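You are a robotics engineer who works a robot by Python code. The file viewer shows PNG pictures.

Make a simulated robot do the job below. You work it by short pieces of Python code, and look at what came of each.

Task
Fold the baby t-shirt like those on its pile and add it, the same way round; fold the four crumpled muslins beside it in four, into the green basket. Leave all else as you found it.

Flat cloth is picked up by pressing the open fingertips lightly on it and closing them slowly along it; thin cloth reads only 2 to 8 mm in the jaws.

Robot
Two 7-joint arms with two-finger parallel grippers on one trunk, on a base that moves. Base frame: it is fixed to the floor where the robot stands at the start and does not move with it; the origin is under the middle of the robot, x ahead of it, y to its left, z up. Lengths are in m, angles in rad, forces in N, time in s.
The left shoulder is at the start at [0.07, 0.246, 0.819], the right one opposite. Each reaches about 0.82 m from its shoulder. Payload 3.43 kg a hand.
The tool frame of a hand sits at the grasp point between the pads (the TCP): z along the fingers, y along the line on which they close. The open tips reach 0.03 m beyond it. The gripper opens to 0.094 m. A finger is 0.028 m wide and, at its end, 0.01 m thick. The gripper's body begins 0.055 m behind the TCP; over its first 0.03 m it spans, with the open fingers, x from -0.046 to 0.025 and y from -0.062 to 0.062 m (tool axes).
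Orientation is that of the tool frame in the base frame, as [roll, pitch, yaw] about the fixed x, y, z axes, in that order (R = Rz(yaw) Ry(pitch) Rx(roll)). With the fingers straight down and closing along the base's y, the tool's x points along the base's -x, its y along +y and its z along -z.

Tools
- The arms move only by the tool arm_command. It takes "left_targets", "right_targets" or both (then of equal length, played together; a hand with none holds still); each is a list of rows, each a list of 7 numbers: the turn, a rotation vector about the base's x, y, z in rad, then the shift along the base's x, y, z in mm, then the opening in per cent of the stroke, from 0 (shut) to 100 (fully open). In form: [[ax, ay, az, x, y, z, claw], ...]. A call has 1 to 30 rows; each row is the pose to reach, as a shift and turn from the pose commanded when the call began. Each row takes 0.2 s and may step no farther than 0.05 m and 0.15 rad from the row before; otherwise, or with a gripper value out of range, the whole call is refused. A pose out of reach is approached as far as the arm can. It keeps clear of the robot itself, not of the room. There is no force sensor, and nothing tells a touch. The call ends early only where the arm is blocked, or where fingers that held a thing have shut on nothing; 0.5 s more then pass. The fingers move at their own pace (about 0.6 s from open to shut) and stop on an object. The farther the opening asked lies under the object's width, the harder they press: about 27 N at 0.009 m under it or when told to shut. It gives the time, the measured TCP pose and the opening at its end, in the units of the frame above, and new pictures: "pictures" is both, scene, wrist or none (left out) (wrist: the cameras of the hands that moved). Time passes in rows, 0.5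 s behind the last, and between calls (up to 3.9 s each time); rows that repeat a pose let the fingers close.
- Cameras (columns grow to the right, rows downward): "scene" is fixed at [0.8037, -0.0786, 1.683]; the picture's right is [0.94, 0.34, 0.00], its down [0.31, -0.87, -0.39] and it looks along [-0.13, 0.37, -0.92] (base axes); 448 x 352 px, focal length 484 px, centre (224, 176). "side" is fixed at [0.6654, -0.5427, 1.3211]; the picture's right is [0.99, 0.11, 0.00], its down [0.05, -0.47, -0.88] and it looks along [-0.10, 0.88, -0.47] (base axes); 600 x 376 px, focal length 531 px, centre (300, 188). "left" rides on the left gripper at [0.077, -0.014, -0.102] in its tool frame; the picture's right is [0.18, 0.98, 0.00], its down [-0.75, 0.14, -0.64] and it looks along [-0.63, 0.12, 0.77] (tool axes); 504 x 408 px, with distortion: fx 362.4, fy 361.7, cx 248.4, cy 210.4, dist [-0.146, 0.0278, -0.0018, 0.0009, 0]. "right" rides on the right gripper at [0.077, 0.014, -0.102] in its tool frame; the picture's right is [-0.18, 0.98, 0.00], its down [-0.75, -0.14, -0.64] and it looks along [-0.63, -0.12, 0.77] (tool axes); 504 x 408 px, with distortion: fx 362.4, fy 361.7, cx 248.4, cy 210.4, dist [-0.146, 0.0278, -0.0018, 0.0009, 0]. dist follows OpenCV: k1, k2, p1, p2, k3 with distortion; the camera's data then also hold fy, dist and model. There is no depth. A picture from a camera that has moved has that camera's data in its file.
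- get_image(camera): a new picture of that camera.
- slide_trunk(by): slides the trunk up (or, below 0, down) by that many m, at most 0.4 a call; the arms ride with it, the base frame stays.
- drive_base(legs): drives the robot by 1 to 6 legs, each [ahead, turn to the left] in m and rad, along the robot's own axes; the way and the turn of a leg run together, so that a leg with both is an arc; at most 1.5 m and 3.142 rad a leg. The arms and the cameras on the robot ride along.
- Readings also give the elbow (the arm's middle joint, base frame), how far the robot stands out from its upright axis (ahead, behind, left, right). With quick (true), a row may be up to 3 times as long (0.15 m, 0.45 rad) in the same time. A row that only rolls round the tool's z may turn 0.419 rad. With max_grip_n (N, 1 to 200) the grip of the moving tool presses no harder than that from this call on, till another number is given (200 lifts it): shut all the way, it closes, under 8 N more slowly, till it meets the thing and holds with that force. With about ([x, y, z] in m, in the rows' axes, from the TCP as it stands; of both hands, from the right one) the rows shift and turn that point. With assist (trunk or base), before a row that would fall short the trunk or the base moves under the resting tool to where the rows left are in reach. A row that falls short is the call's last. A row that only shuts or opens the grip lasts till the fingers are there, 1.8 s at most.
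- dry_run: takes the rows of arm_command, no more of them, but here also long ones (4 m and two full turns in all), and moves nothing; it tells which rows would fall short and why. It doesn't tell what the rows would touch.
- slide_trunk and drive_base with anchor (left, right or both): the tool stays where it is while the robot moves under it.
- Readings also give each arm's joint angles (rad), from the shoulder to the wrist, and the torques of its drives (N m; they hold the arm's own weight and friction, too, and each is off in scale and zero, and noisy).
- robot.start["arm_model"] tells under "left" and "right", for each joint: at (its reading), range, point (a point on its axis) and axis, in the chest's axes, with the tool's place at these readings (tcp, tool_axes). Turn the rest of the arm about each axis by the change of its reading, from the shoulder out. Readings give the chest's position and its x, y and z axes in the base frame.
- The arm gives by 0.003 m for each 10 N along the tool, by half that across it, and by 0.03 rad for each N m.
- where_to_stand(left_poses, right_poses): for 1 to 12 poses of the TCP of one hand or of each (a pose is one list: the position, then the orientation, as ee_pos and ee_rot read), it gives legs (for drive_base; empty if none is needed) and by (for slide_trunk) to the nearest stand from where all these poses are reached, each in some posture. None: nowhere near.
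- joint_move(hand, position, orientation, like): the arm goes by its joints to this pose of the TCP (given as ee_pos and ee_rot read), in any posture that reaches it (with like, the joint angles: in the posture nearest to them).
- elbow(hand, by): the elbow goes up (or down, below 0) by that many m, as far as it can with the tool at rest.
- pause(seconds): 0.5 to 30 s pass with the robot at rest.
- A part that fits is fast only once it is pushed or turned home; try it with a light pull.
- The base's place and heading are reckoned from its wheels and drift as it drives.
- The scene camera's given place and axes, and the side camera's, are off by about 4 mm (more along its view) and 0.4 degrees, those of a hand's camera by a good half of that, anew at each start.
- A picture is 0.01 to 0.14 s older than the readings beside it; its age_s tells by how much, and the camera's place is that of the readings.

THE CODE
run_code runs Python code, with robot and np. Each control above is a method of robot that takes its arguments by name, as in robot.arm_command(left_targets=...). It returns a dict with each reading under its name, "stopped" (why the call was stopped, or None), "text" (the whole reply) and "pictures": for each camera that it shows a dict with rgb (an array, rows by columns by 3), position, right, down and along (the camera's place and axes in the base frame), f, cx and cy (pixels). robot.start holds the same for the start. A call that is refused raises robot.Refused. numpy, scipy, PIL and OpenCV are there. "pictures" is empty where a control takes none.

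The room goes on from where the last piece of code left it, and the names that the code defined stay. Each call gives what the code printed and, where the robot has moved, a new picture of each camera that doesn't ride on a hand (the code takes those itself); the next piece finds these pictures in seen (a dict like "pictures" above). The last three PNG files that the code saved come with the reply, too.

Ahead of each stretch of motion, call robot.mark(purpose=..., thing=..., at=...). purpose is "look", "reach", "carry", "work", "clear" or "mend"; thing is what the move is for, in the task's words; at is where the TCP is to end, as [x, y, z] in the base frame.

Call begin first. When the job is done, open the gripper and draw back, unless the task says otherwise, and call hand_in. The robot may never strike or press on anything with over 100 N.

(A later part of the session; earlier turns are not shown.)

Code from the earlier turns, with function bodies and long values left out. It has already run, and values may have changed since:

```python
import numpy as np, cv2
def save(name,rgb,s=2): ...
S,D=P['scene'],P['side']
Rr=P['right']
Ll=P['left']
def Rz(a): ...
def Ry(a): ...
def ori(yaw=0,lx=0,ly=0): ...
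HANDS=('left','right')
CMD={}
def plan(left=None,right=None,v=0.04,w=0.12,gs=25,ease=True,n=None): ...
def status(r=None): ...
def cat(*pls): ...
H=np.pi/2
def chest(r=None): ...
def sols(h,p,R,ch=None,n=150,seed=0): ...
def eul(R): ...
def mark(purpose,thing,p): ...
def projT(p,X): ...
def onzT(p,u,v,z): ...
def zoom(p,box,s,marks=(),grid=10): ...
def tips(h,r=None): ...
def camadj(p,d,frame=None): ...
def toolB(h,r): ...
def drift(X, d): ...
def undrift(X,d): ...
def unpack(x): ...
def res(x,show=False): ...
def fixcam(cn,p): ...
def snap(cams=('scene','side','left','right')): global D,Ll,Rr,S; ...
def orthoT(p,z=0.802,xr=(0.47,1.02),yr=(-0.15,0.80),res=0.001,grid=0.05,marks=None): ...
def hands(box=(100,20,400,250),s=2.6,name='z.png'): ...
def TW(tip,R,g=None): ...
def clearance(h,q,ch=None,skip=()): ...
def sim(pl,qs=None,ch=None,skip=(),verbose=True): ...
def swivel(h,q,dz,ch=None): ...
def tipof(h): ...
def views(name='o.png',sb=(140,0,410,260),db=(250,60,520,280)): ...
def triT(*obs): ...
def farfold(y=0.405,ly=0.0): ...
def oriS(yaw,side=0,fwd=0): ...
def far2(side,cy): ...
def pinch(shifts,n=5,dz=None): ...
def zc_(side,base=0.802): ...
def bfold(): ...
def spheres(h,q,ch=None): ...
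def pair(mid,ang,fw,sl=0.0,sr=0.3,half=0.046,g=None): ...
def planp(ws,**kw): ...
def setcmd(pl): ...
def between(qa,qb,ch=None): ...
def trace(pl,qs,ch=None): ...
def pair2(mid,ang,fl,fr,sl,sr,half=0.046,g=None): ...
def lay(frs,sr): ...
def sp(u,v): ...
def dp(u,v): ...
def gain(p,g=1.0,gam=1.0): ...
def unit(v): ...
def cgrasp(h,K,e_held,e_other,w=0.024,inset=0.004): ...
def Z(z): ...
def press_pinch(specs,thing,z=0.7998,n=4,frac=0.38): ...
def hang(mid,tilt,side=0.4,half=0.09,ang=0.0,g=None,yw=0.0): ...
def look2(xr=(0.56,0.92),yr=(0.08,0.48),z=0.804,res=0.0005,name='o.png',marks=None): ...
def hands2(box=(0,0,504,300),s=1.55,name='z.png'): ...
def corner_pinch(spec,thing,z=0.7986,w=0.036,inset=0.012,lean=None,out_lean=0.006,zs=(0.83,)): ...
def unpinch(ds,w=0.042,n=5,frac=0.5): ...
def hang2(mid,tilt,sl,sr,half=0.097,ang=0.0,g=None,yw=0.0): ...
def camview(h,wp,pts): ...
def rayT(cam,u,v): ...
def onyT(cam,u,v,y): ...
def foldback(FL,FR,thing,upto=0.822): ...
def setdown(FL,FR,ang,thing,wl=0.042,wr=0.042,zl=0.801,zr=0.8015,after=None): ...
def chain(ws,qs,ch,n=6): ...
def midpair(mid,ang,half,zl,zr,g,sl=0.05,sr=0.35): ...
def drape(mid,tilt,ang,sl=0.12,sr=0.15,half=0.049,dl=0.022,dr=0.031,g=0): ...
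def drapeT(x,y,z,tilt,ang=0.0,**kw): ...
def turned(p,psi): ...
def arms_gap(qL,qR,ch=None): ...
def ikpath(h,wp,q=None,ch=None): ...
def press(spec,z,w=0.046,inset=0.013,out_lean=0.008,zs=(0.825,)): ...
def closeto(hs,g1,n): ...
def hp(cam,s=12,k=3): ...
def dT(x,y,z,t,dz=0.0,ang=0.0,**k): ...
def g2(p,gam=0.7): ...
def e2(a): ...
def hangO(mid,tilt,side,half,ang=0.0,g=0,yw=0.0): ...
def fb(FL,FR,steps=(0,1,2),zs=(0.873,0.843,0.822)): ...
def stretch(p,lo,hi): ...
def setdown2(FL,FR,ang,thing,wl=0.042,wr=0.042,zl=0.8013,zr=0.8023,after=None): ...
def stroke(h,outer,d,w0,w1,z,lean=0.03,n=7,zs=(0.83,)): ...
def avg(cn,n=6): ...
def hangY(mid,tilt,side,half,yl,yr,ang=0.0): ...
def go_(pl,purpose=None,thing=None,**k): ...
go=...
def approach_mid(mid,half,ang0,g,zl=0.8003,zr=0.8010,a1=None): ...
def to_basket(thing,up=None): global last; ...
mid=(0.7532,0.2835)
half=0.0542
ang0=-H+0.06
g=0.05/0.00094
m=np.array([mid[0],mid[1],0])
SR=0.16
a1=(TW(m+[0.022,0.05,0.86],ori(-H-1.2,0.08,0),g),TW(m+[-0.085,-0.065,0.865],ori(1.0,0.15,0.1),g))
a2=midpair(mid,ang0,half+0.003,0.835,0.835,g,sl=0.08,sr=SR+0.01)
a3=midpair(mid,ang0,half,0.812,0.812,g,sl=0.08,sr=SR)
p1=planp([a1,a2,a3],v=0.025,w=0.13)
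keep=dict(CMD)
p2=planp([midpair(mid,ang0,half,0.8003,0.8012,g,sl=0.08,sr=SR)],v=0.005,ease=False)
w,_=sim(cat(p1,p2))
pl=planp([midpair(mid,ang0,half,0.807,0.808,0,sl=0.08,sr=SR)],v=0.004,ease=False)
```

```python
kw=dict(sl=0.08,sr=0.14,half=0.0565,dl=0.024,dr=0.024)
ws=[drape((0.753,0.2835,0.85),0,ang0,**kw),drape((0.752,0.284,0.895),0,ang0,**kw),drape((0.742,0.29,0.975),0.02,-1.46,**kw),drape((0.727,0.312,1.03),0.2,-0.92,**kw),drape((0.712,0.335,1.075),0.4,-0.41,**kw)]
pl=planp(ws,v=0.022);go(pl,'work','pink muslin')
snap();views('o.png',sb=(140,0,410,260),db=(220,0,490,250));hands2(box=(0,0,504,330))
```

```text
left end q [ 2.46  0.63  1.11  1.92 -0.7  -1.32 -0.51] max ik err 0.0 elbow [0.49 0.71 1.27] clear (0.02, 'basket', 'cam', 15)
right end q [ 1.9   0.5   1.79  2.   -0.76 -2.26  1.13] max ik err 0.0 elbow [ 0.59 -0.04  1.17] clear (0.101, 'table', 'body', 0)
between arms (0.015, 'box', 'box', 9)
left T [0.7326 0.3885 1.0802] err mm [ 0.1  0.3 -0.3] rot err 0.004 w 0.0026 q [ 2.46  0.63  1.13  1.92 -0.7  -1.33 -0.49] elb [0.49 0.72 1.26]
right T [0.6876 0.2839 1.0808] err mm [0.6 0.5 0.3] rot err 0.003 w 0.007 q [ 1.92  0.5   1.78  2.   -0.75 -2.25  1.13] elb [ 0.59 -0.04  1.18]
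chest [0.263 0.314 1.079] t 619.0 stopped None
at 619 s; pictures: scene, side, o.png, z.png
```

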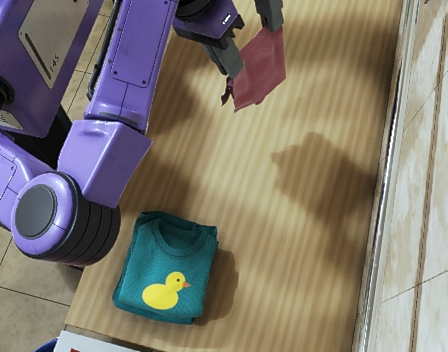

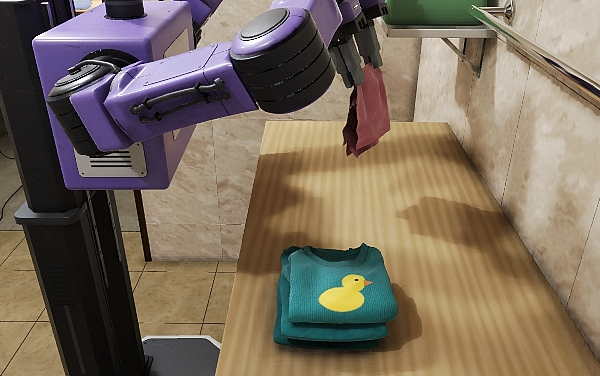

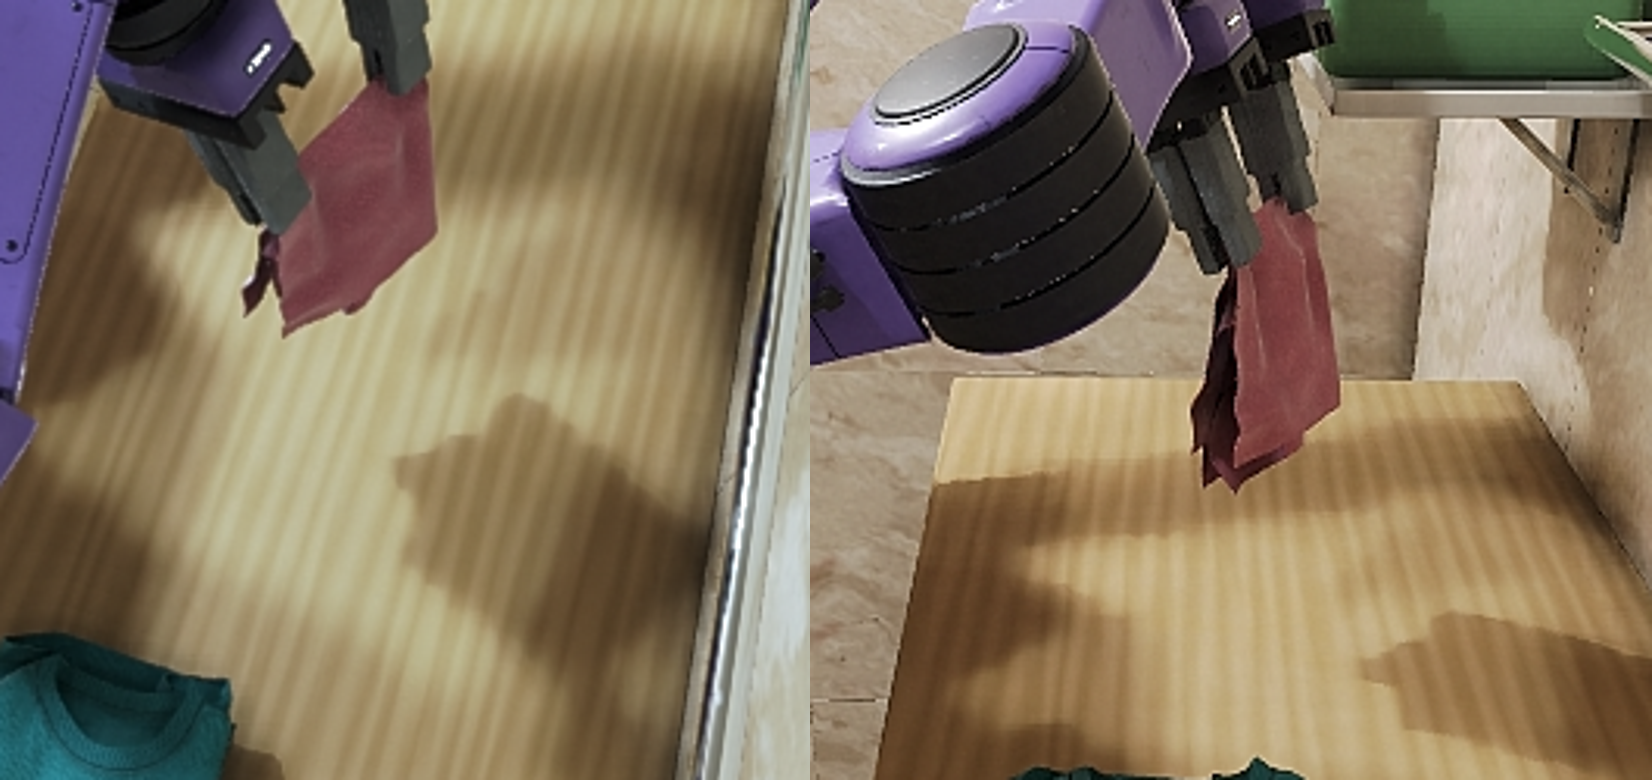

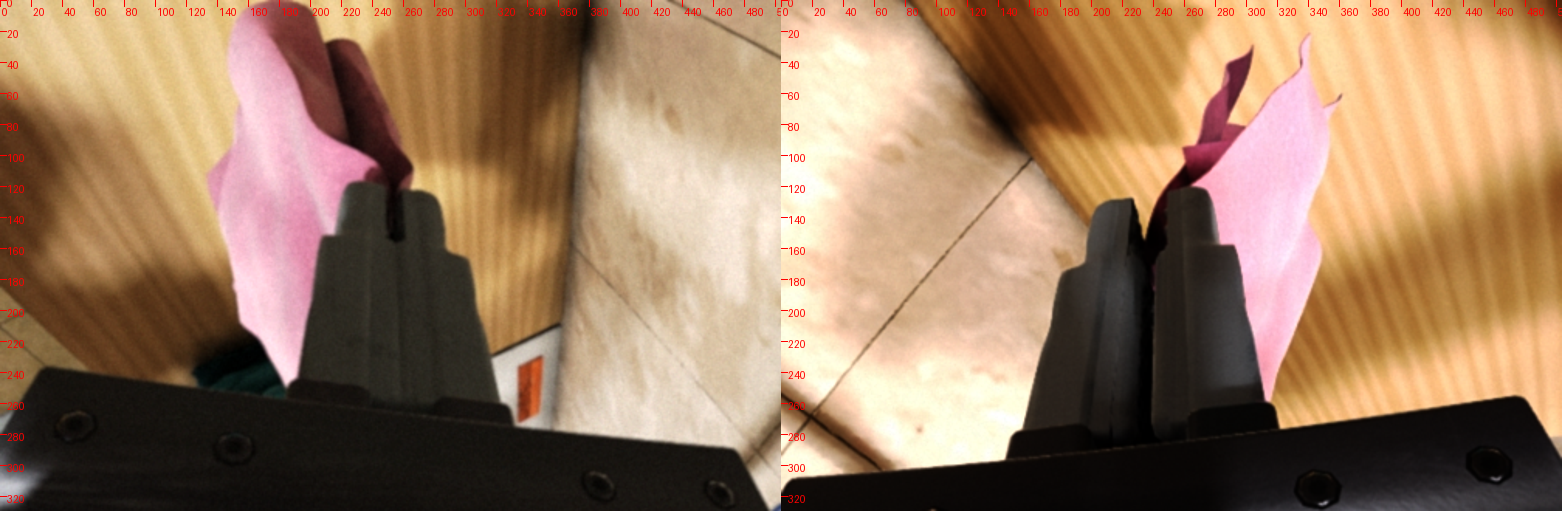

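```python
Da,Sa,Ra,La=avg('side',6),avg('scene',6),avg('right',4),avg('left',4)
save('o.png',np.hstack([zoom(gain(Da,1.3,1.5),(330,55,405,170),8,grid=10),zoom(gain(Sa,1.3,1.5),(210,15,300,130),8,grid=10)]),1)
save('z.png',np.hstack([zoom(gain(La,1.2,1.4),(110,0,300,230),4,grid=10),zoom(gain(Ra,1.2,1.7),(190,0,380,230),4,grid=10)]),1)
```

```text
at 620 s; pictures: o.png, z.png
```

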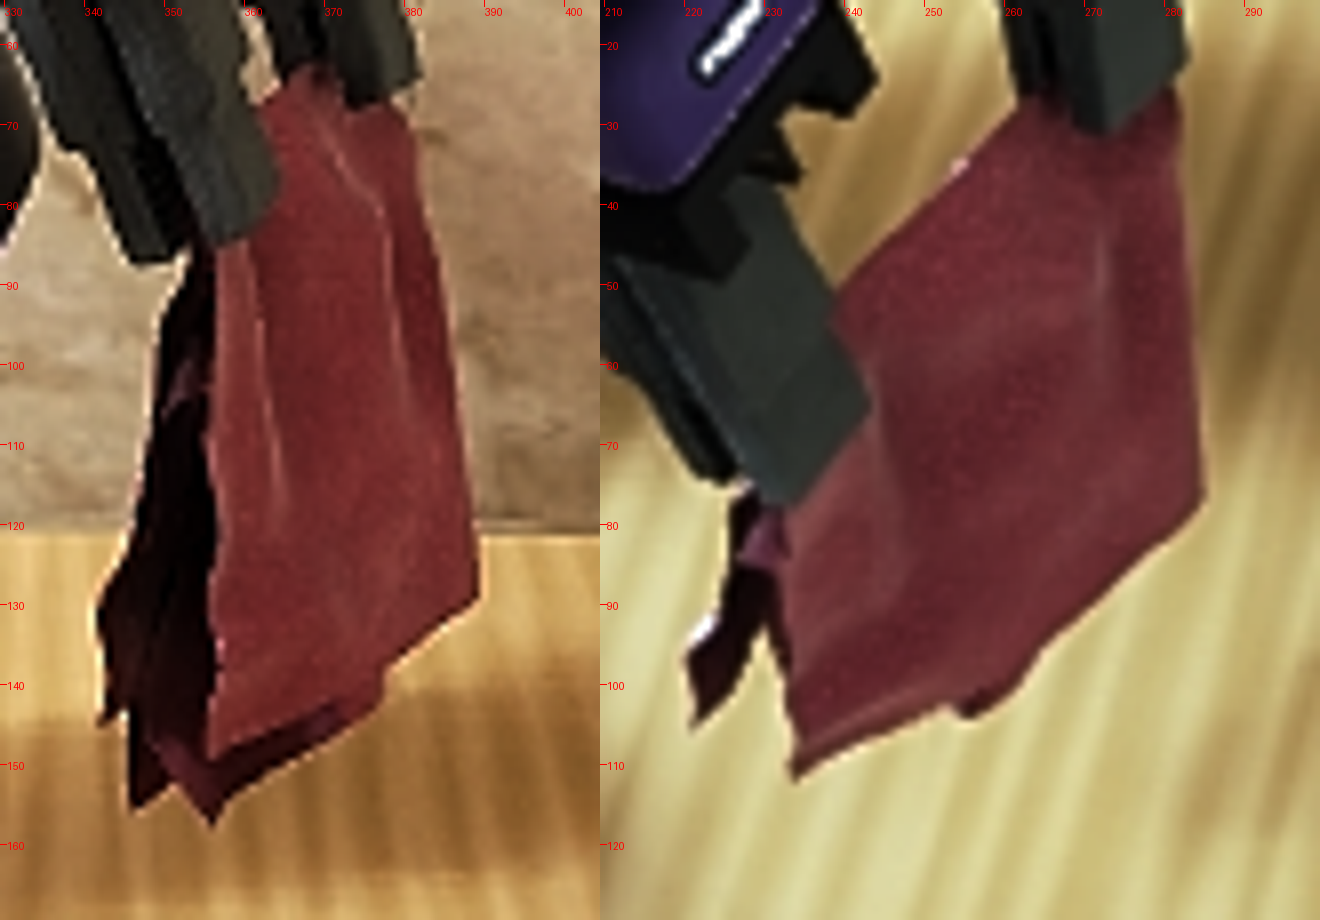

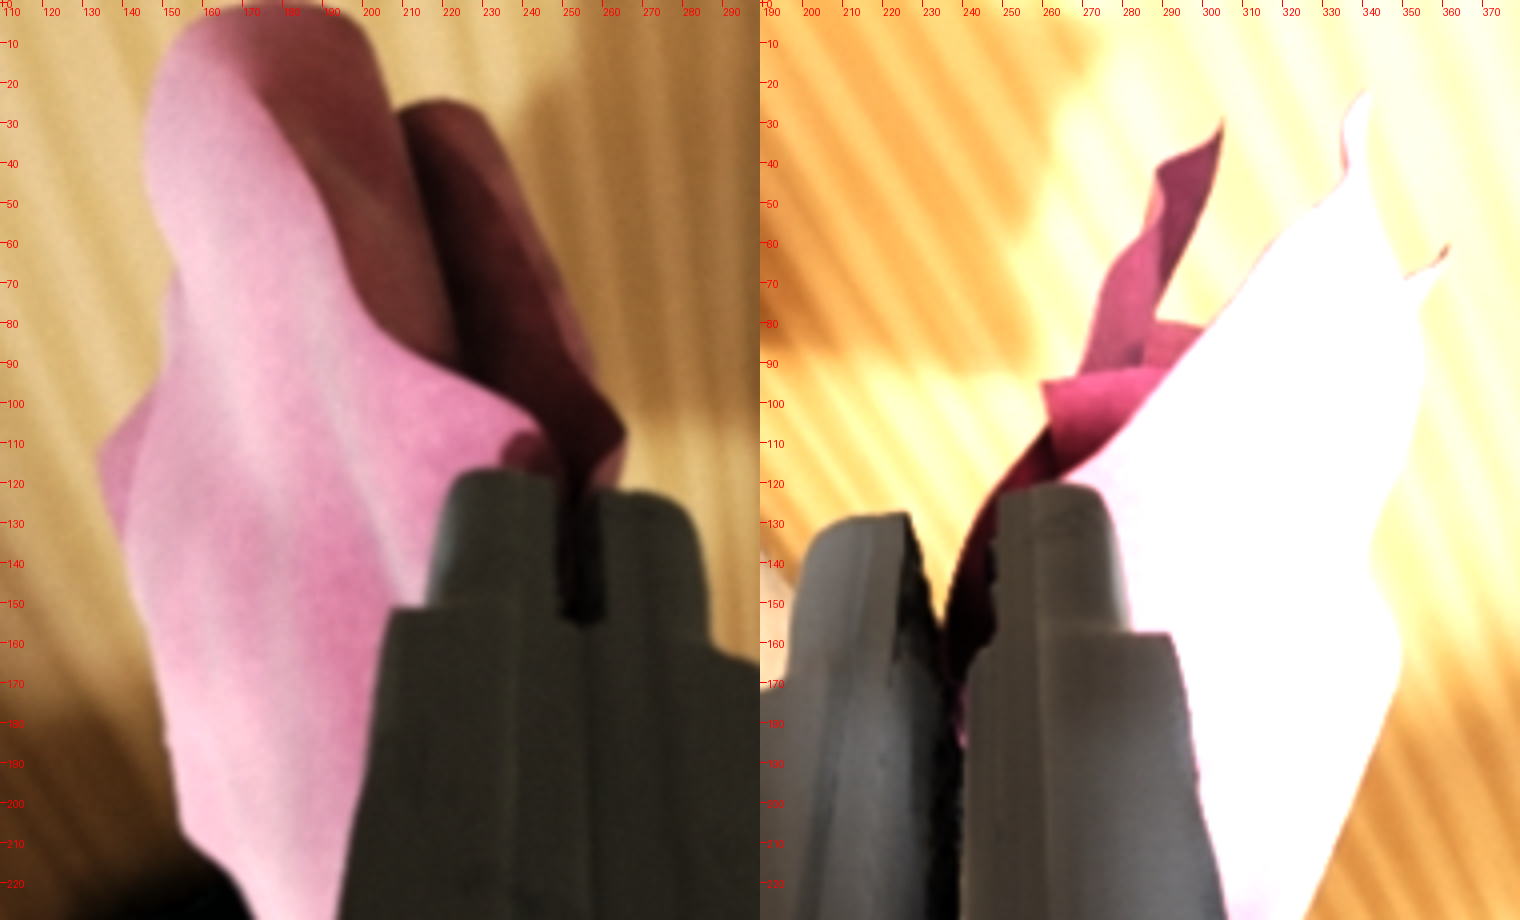

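```python
print('tips',tipof('left').round(4),tipof('right').round(4))
for a in [((Ra,260,95),(Da,352.5,100)),((Ra,260,95),(Sa,229,81)),((Ra,260,95),(Da,352.5,100),(Sa,229,81)),((Ra,260,95),(Da,350,106),(Sa,227,84))]: print('ridge',triT(*a))
print('outer rear',triT((Da,355.5,149.5),(Sa,233.5,112),(Ra,305,29)))
print('outer front',triT((Da,342,145),(Sa,221,105),(Ra,341,22)))
print('inner front',triT((Da,346,156),(Ra,361,61)),triT((Da,346,156),(La,134,112)),triT((Ra,361,61),(La,134,112)))
for z in (0.90,0.92,0.94): 
    p=onzT(Da,356,158,z);print('inner rear',p.round(3),projT(Ra,p).round(0),projT(Sa,p).round(0))
print('spine rear',triT((Da,389,129),(Sa,285,77),(La,220,24)))
```

```text
tips [0.7423 0.3813 1.053 ] [0.6993 0.2826 1.0531]
ridge (array([0.6951, 0.2714, 1.0276]), [0.001, 0.001])
ridge (array([0.6958, 0.2727, 1.0302]), [0.0019, 0.0019])
ridge (array([0.6957, 0.2737, 1.0275]), [0.002, 0.0017, 0.0025])
ridge (array([0.6943, 0.2733, 1.0203]), [0.0059, 0.0057, 0.0019])
outer rear (array([0.705 , 0.2782, 0.9327]), [0.0005, 0.0006, 0.001])
outer front (array([0.6807, 0.282 , 0.9395]), [0.0003, 0.0, 0.0003])
inner front (array([0.6927, 0.3259, 0.8979]), [0.0007, 0.0007]) (array([0.6917, 0.325 , 0.8981]), [0.0004, 0.0004]) (array([0.6922, 0.3256, 0.8997]), [0.0008, 0.0008])
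inner rear [0.71  0.312 0.9  ] [332.  54.] [240. 106.]
inner rear [0.705 0.269 0.92 ] [304.   7.] [233. 120.]
inner rear [0.701 0.226 0.94 ] [264. -53.] [224. 135.]
spine rear (array([0.7762, 0.3783, 0.9289]), [0.0035, 0.0032, 0.0044])
at 620 s; pictures: none, as the robot has not moved
```

```python
def RR_(ang,tilt,side): return Rz(ang)@Ry(-tilt)@ori(H,0,side)
A=np.array([0.7003,0.2877,1.036]);Rf=RR_(-0.36,0.12,0.5);tf=A+0.024*Rf[:,2];print(tf)
p1=plan(right=[TW((0.7,0.287,1.037),RR_(-0.38,0.22,0.36),0)],v=0.012,ease=False)
keep=dict(CMD);setcmd(p1)
p2=plan(right=[TW((0.702,0.290,1.030),RR_(-0.37,0.17,0.42),30),TW(tf,Rf,32)],v=0.008,gs=30,ease=False);CMD.update(keep)
pl=cat(p1,p2);pl['left']=[CMD['left']]*len(pl['right'])
print(len(pl['right']));w,_=sim(pl)
go(pl,'mend','pink muslin',h='right')
snap();Da,Sa,Ra=avg('side',3),avg('scene',3),avg('right',2)
save('o.png',np.hstack([zoom(gain(Da,1.3,1.5),(330,55,405,170),8,grid=10),zoom(gain(Sa,1.3,1.5),(210,15,300,130),8,grid=10)]),1)
save('z.png',np.hstack([zoom(gain(Ll,1.2,1.4),(110,0,330,230),4,grid=10),zoom(gain(Ra,1.1,1.4),(150,0,370,230),4,grid=10)]),1)
```

```text
[0.70671309 0.29758041 1.01508948]
7
right end q [ 1.44  0.69  2.1   2.11 -1.05 -1.87  0.76] max ik err 0.0 elbow [ 0.58 -0.09  1.06] clear (0.108, 'pile', 'elbow', 6)
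left end q [ 2.46  0.63  1.13  1.92 -0.7  -1.33 -0.5 ] max ik err 0.0 elbow [0.49 0.72 1.26] clear (0.038, 'basket', 'cam', 0)
between arms (0.026, 'box', 'box', 0)
right end q [ 1.44  0.69  2.1   2.11 -1.05 -1.87  0.76] max ik err 0.0 elbow [ 0.58 -0.09  1.06] clear (0.108, 'pile', 'elbow', 6)
left end q [ 2.46  0.63  1.13  1.92 -0.7  -1.33 -0.5 ] max ik err 0.0 elbow [0.49 0.72 1.26] clear (0.038, 'basket', 'cam', 0)
between arms (0.026, 'box', 'box', 0)
left T [0.7322 0.3885 1.0803] err mm [-0.3  0.3 -0.2] rot err 0.002 w 0.0026 q [ 2.44  0.64  1.14  1.92 -0.71 -1.35 -0.48] elb [0.49 0.72 1.26]
right T [0.6987 0.2855 1.0414] err mm [0.  0.3 0.2] rot err 0.001 w 0.0314 q [ 1.43  0.68  2.12  2.11 -1.04 -1.88  0.76] elb [ 0.58 -0.09  1.06]
chest [0.263 0.314 1.077] t 622.5 stopped None
at 623 s; pictures: scene, side, o.png, z.png
```

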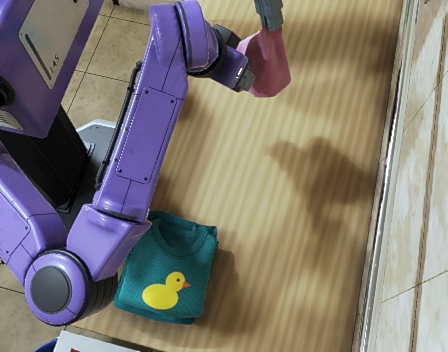

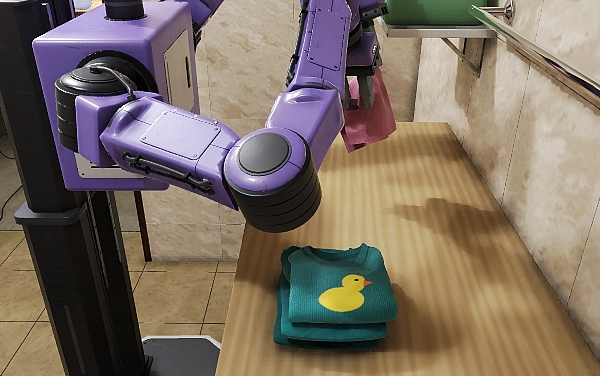

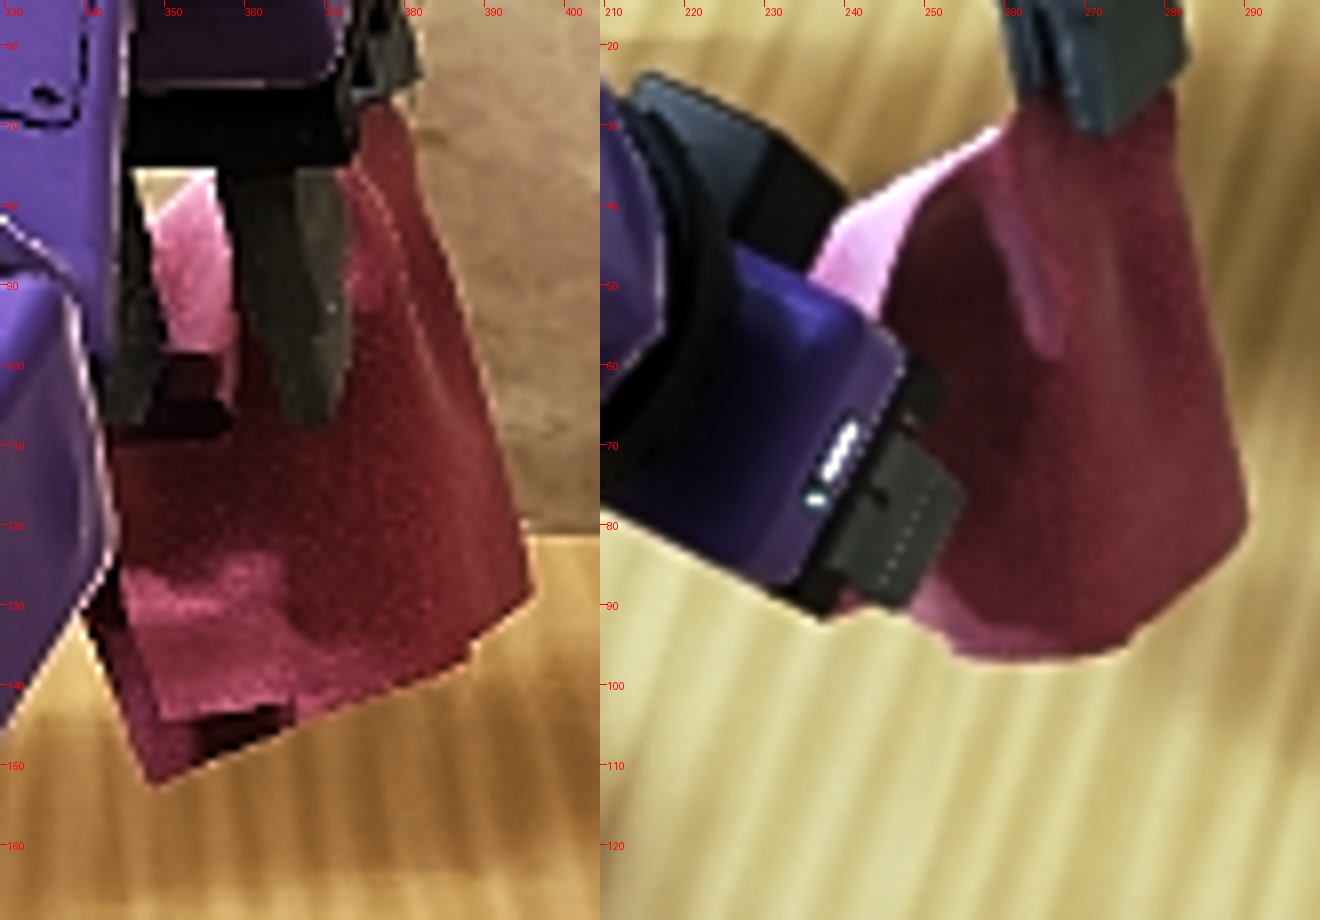

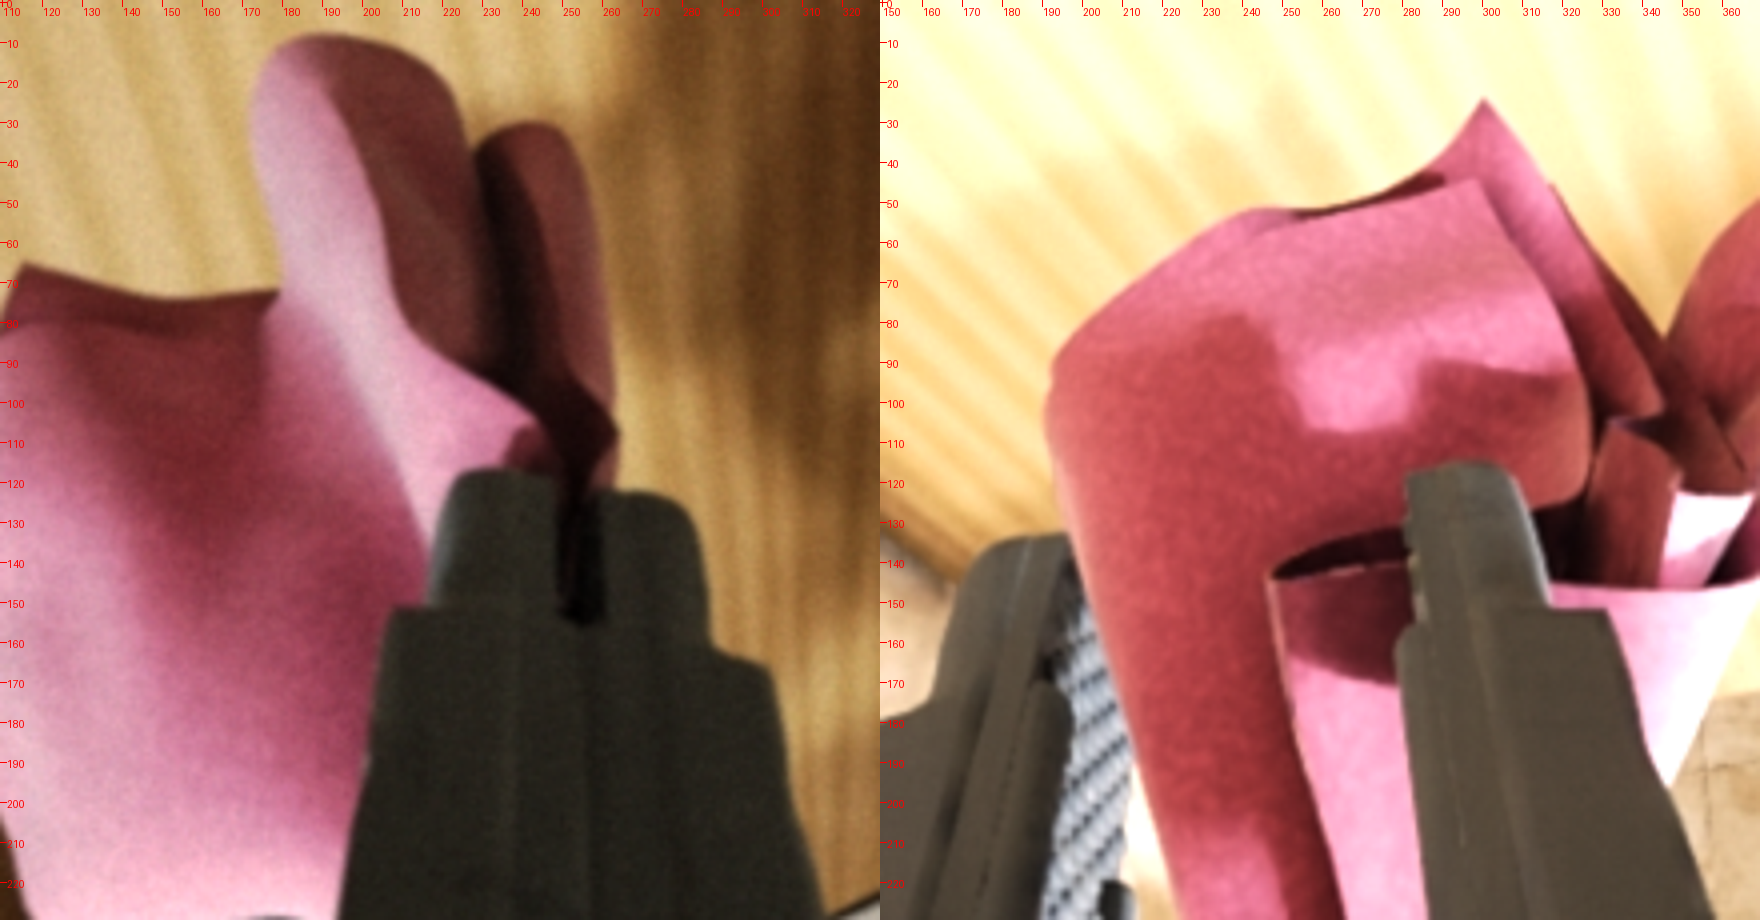

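```python
La=avg('left',3)
save('z.png',np.hstack([zoom(gain(La,1.2,1.4),(0,0,330,300),2.8,grid=20),zoom(gain(Ra,1.0,1.3),(150,0,480,300),2.8,grid=20)]),1)
print('top rear corner',triT((Da,349.5,144.5),(Ra,299,44)))
print('inner rear corner',triT((Da,348.5,153),(Ra,301,24)),triT((Da,348.5,153),(La,114,65)))
print('pleat tip',triT((Da,358.5,108),(Ra,248,143)))
print('edge bend',triT((Da,343,110),(Ra,326,122)))
print('pleat2',triT((Da,357,98.5),(Ra,254,165)))
for zz in (0.96,0.98,1.0,1.02): print(zz,'inner apex',onzT(Ra,335,105,zz).round(3),'flap end',onzT(Ra,368,146,zz).round(3),projT(La,onzT(Ra,335,105,zz)).round(0),projT(La,onzT(Ra,368,146,zz)).round(0))
print(tipof('right'))
```

```text
top rear corner (array([0.7   , 0.3463, 0.9129]), [0.0006, 0.0006])
inner rear corner (array([0.6988, 0.3477, 0.8942]), [0.0003, 0.0003]) (array([0.6966, 0.3628, 0.8875]), [0.0032, 0.0032])
pleat tip (array([0.7101, 0.3062, 1.0026]), [0.0024, 0.0024])
edge bend (array([0.6829, 0.3316, 0.9872]), [0.0004, 0.0004])
pleat2 (array([0.7048, 0.301 , 1.0198]), [0.0001, 0.0001])
0.96 inner apex [0.684 0.356 0.96 ] flap end [0.677 0.409 0.96 ] [118. 129.] [63. 60.]
0.98 inner apex [0.677 0.33  0.98 ] flap end [0.671 0.375 0.98 ] [130. 180.] [ 87. 132.]
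1.0 inner apex [0.67  0.303 1.   ] flap end [0.665 0.341 1.   ] [143. 229.] [110. 198.]
1.02 inner apex [0.663 0.277 1.02 ] flap end [0.66  0.306 1.02 ] [155. 275.] [132. 257.]
[0.70671309 0.29758041 1.01508948]
at 623 s; pictures: z.png
```

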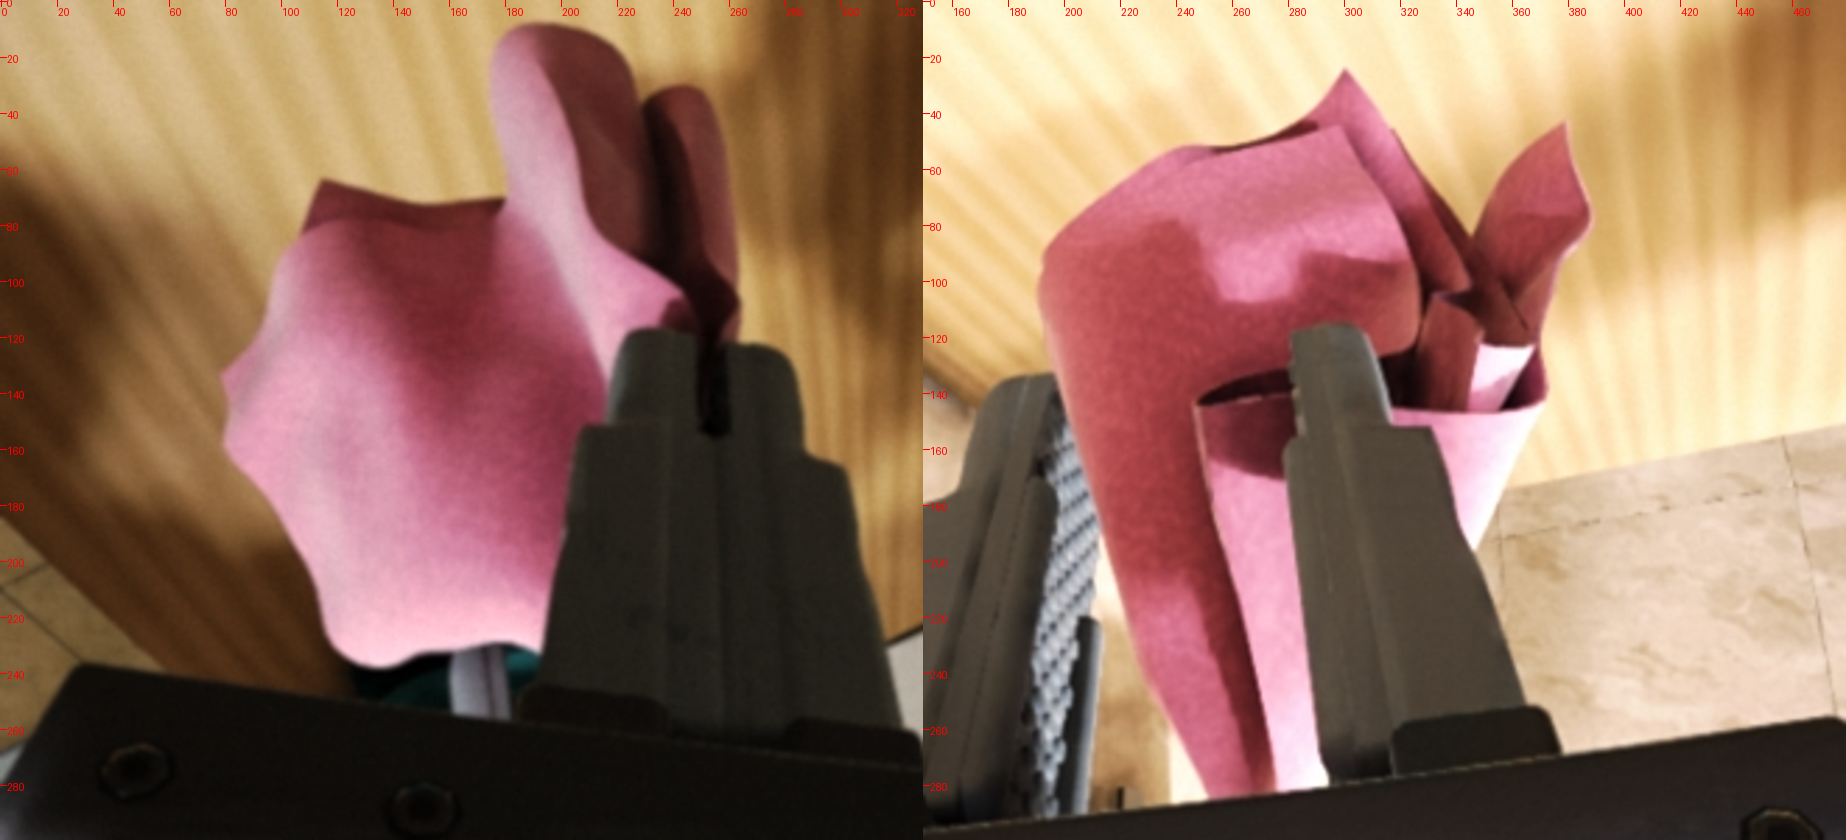

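```python
def RL_(ang,tilt,side): return Rz(ang)@Ry(-tilt)@ori(-H,0,-side)
pl=plan(left=[TW((0.735,0.381,1.054),RL_(-0.41,0.3,0.04),0),TW((0.715,0.378,1.056),RL_(-0.41,0.03,-0.08),0)],right=[TW((0.692,0.275,1.04),RR_(-0.38,0.1,0.5),50),TW((0.668,0.262,1.052),RR_(-0.41,0.03,0.5),72)],v=0.015)
go(pl,'mend','pink muslin',h='right')
last=robot.pause(seconds=0.5)
snap();Da,Sa,Ra,La=avg('side',3),avg('scene',3),avg('right',2),avg('left',2)
save('o.png',np.hstack([zoom(gain(Da,1.3,1.5),(315,55,390,170),8,grid=10),zoom(gain(Sa,1.3,1.5),(195,5,285,120),8,grid=10)]),1)
save('z.png',np.hstack([zoom(gain(La,1.2,1.4),(80,0,410,300),2.8,grid=20),zoom(gain(Ra,1.0,1.3),(80,0,410,300),2.8,grid=20)]),1)
```

```text
left end q [ 2.48  0.34  1.09  1.65 -0.27 -1.79 -0.4 ] max ik err 0.0002 elbow [0.51 0.64 1.29] clear (0.038, 'basket', 'cam', 0)
right end q [ 1.52  0.82  2.17  2.19 -0.8  -1.91  0.86] max ik err 0.0002 elbow [ 0.56 -0.12  1.08] clear (0.11, 'pile', 'elbow', 0)
between arms (0.061, 'box', 'box', 5)
left T [0.7135 0.3769 1.0858] err mm [ 0.3  0.8 -0.1] rot err 0.001 w 0.0026 q [ 2.48  0.34  1.08  1.65 -0.26 -1.78 -0.4 ] elb [0.51 0.64 1.29]
right T [0.6615 0.2496 1.078 ] err mm [-0.   0.5 -0.3] rot err 0.005 w 0.0682 q [ 1.53  0.82  2.17  2.19 -0.8  -1.91  0.86] elb [ 0.56 -0.12  1.08]
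chest [0.263 0.314 1.077] t 625.1 stopped None
at 626 s; pictures: scene, side, o.png, z.png
```

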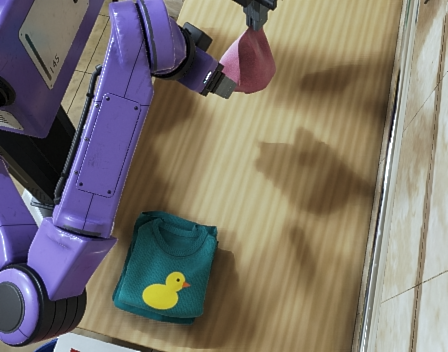

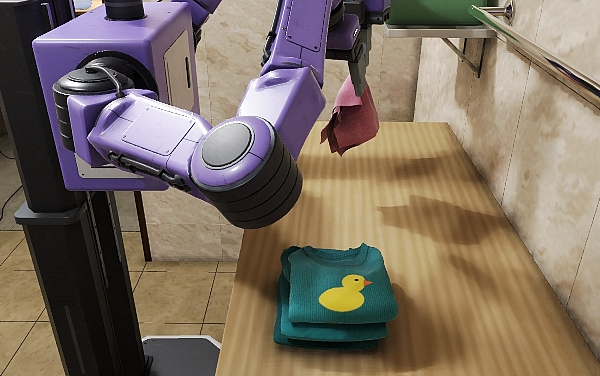

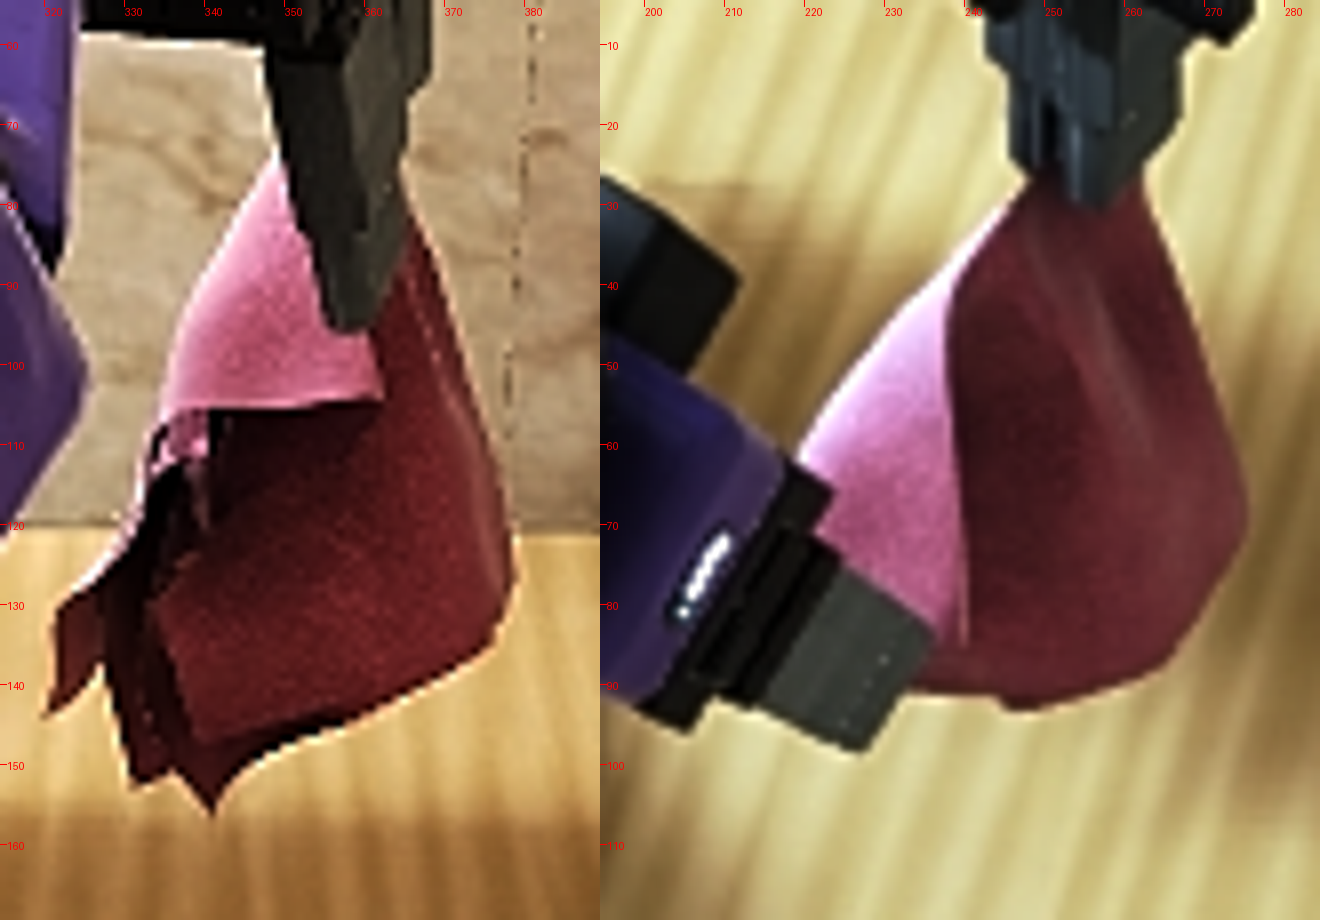

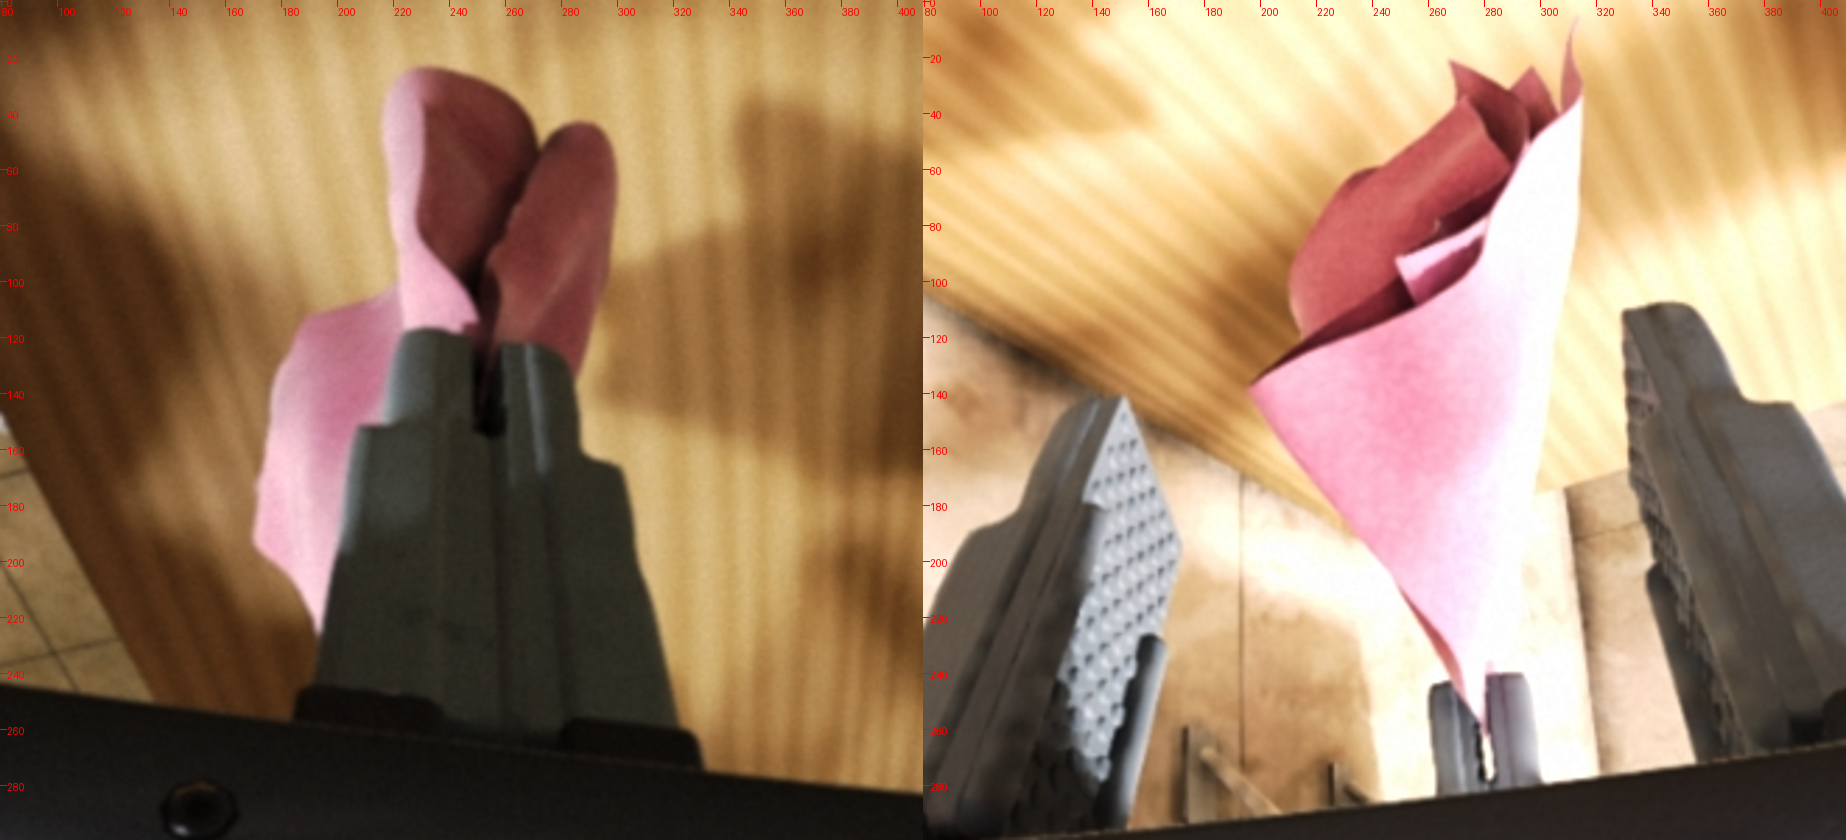

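```python
print('top apex',triT((Ra,196,137),(Da,362.3,104),(Sa,240.5,84.5)))
for q in [(340.5,121),(340,111),(339.5,106)]: print('inner apex?',q,triT((Ra,249,91),(Da,*q)))
print('top rear corner',triT((Ra,274,33),(Da,339.5,147)))
print('inner rear corner',triT((Ra,268,21),(Da,341,156.5)))
print('inner front corner',triT((Ra,297,23),(Da,331,152.5)))
print('top front corner',triT((Ra,313,5),(Da,320,144)))
print('top rear bend',triT((Ra,291,58),(Da,333,130)))
print('top front shoulder',triT((Ra,272,97),(Da,337,106)),triT((Ra,280,85),(Da,333,111)))
print('top front bend',triT((Ra,314,35),(Da,321.5,131)))
print('inner shoulder',triT((Ra,278,80),(Da,334,113)))
save('z.png',np.hstack([zoom(gain(Ra,1.0,1.2),(185,0,330,150),6,grid=10),zoom(gain(Da,2.0,2.0),(315,95,375,162),900/67,grid=10)[:900]]),1)
```

```text
top apex (array([0.7129, 0.2832, 1.0155]), [0.0003, 0.0005, 0.0007])
inner apex? (340.5, 121) (array([0.6812, 0.2971, 0.9833]), [0.0056, 0.0056])
inner apex? (340, 111) (array([0.6746, 0.2797, 1.0044]), [0.0002, 0.0002])
inner apex? (339.5, 106) (array([0.671 , 0.2707, 1.015 ]), [0.0022, 0.0022])
top rear corner (array([0.6789, 0.3291, 0.9146]), [0.0005, 0.0005])
inner rear corner (array([0.6835, 0.333 , 0.8935]), [0.0004, 0.0004])
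inner front corner (array([0.6649, 0.3453, 0.8962]), [0.0005, 0.0005])
top front corner (array([0.6417, 0.3113, 0.9284]), [0.0002, 0.0002])
top rear bend (array([0.6658, 0.3226, 0.9518]), [0.0001, 0.0001])
top front shoulder (array([0.6677, 0.288 , 1.0089]), [0.0023, 0.0023]) (array([0.6624, 0.2905, 1.    ]), [0.0006, 0.0006])
top front bend (array([0.6443, 0.3105, 0.9547]), [0.0002, 0.0002])
inner shoulder (array([0.6639, 0.2913, 0.9957]), [0.0011, 0.0011])
at 626 s; pictures: z.png
```

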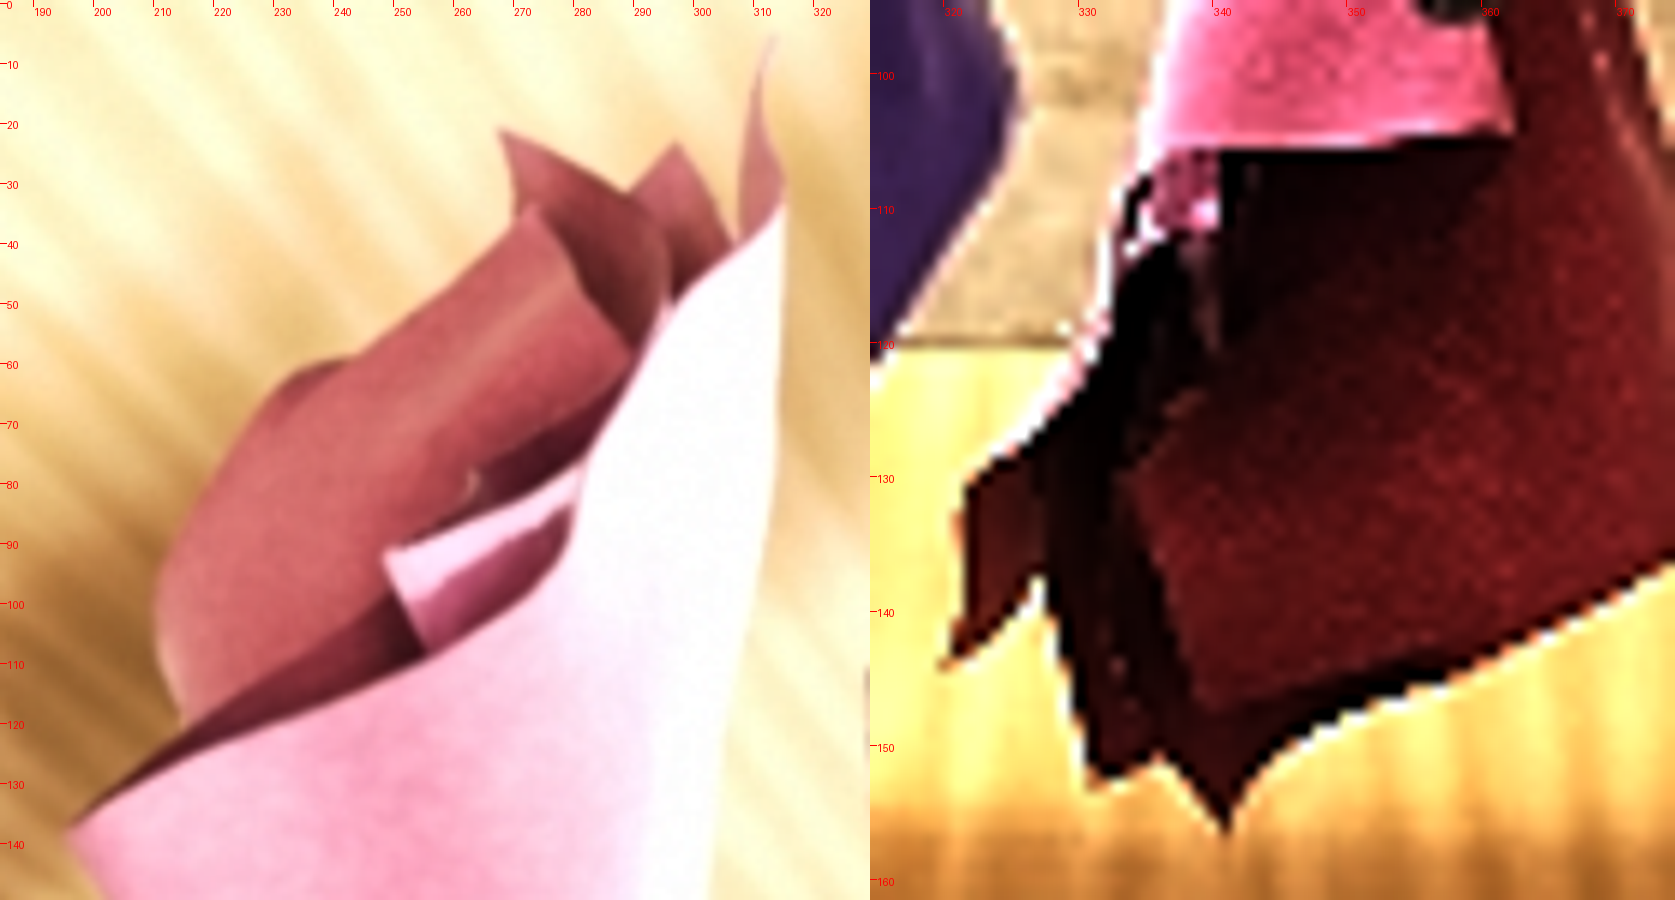

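```python
print(status())
```

```text
left T [0.7134 0.3767 1.0858] err mm [ 0.2  0.6 -0.1] rot err 0.001 w 0.0026 q [ 2.48  0.34  1.08  1.65 -0.26 -1.78 -0.4 ] elb [0.51 0.64 1.29]
right T [0.6617 0.2495 1.0781] err mm [ 0.2  0.4 -0.2] rot err 0.005 w 0.0682 q [ 1.53  0.82  2.17  2.18 -0.8  -1.91  0.86] elb [ 0.56 -0.12  1.08]
chest [0.263 0.314 1.077] t 625.6 stopped None
None
at 626 s; pictures: none, as the robot has not moved
```

```python
snap()
Sa,Da,La,Ra=[avg(c) for c in ('scene','side','left','right')]
print(projT(Sa,[0.69,0.31,0.99]),projT(Da,[0.69,0.31,0.99]))
u,v=projT(Sa,[0.69,0.33,0.99]).astype(int).ravel();a=zoom(gain(Sa,1.1,1.3),(u-50,v-50,u+50,v+50),7.5)
u,v=projT(Da,[0.69,0.33,0.99]).astype(int).ravel();b=zoom(gain(Da,1.1,1.3),(u-50,v-50,u+50,v+50),7.5)
save('o.png',np.hstack([a,b]),1)
save('z.png',np.hstack([zoom(gain(La,1.25,1.3),(0,0,504,408),1.55,grid=20),zoom(gain(Ra,1,2),(0,0,504,408),1.55,grid=20)]),1)
views('v.png')
```

```text
[230.30528046  76.79346939] [347.50787255 112.79281054]
at 627 s; pictures: o.png, z.png, v.png
```

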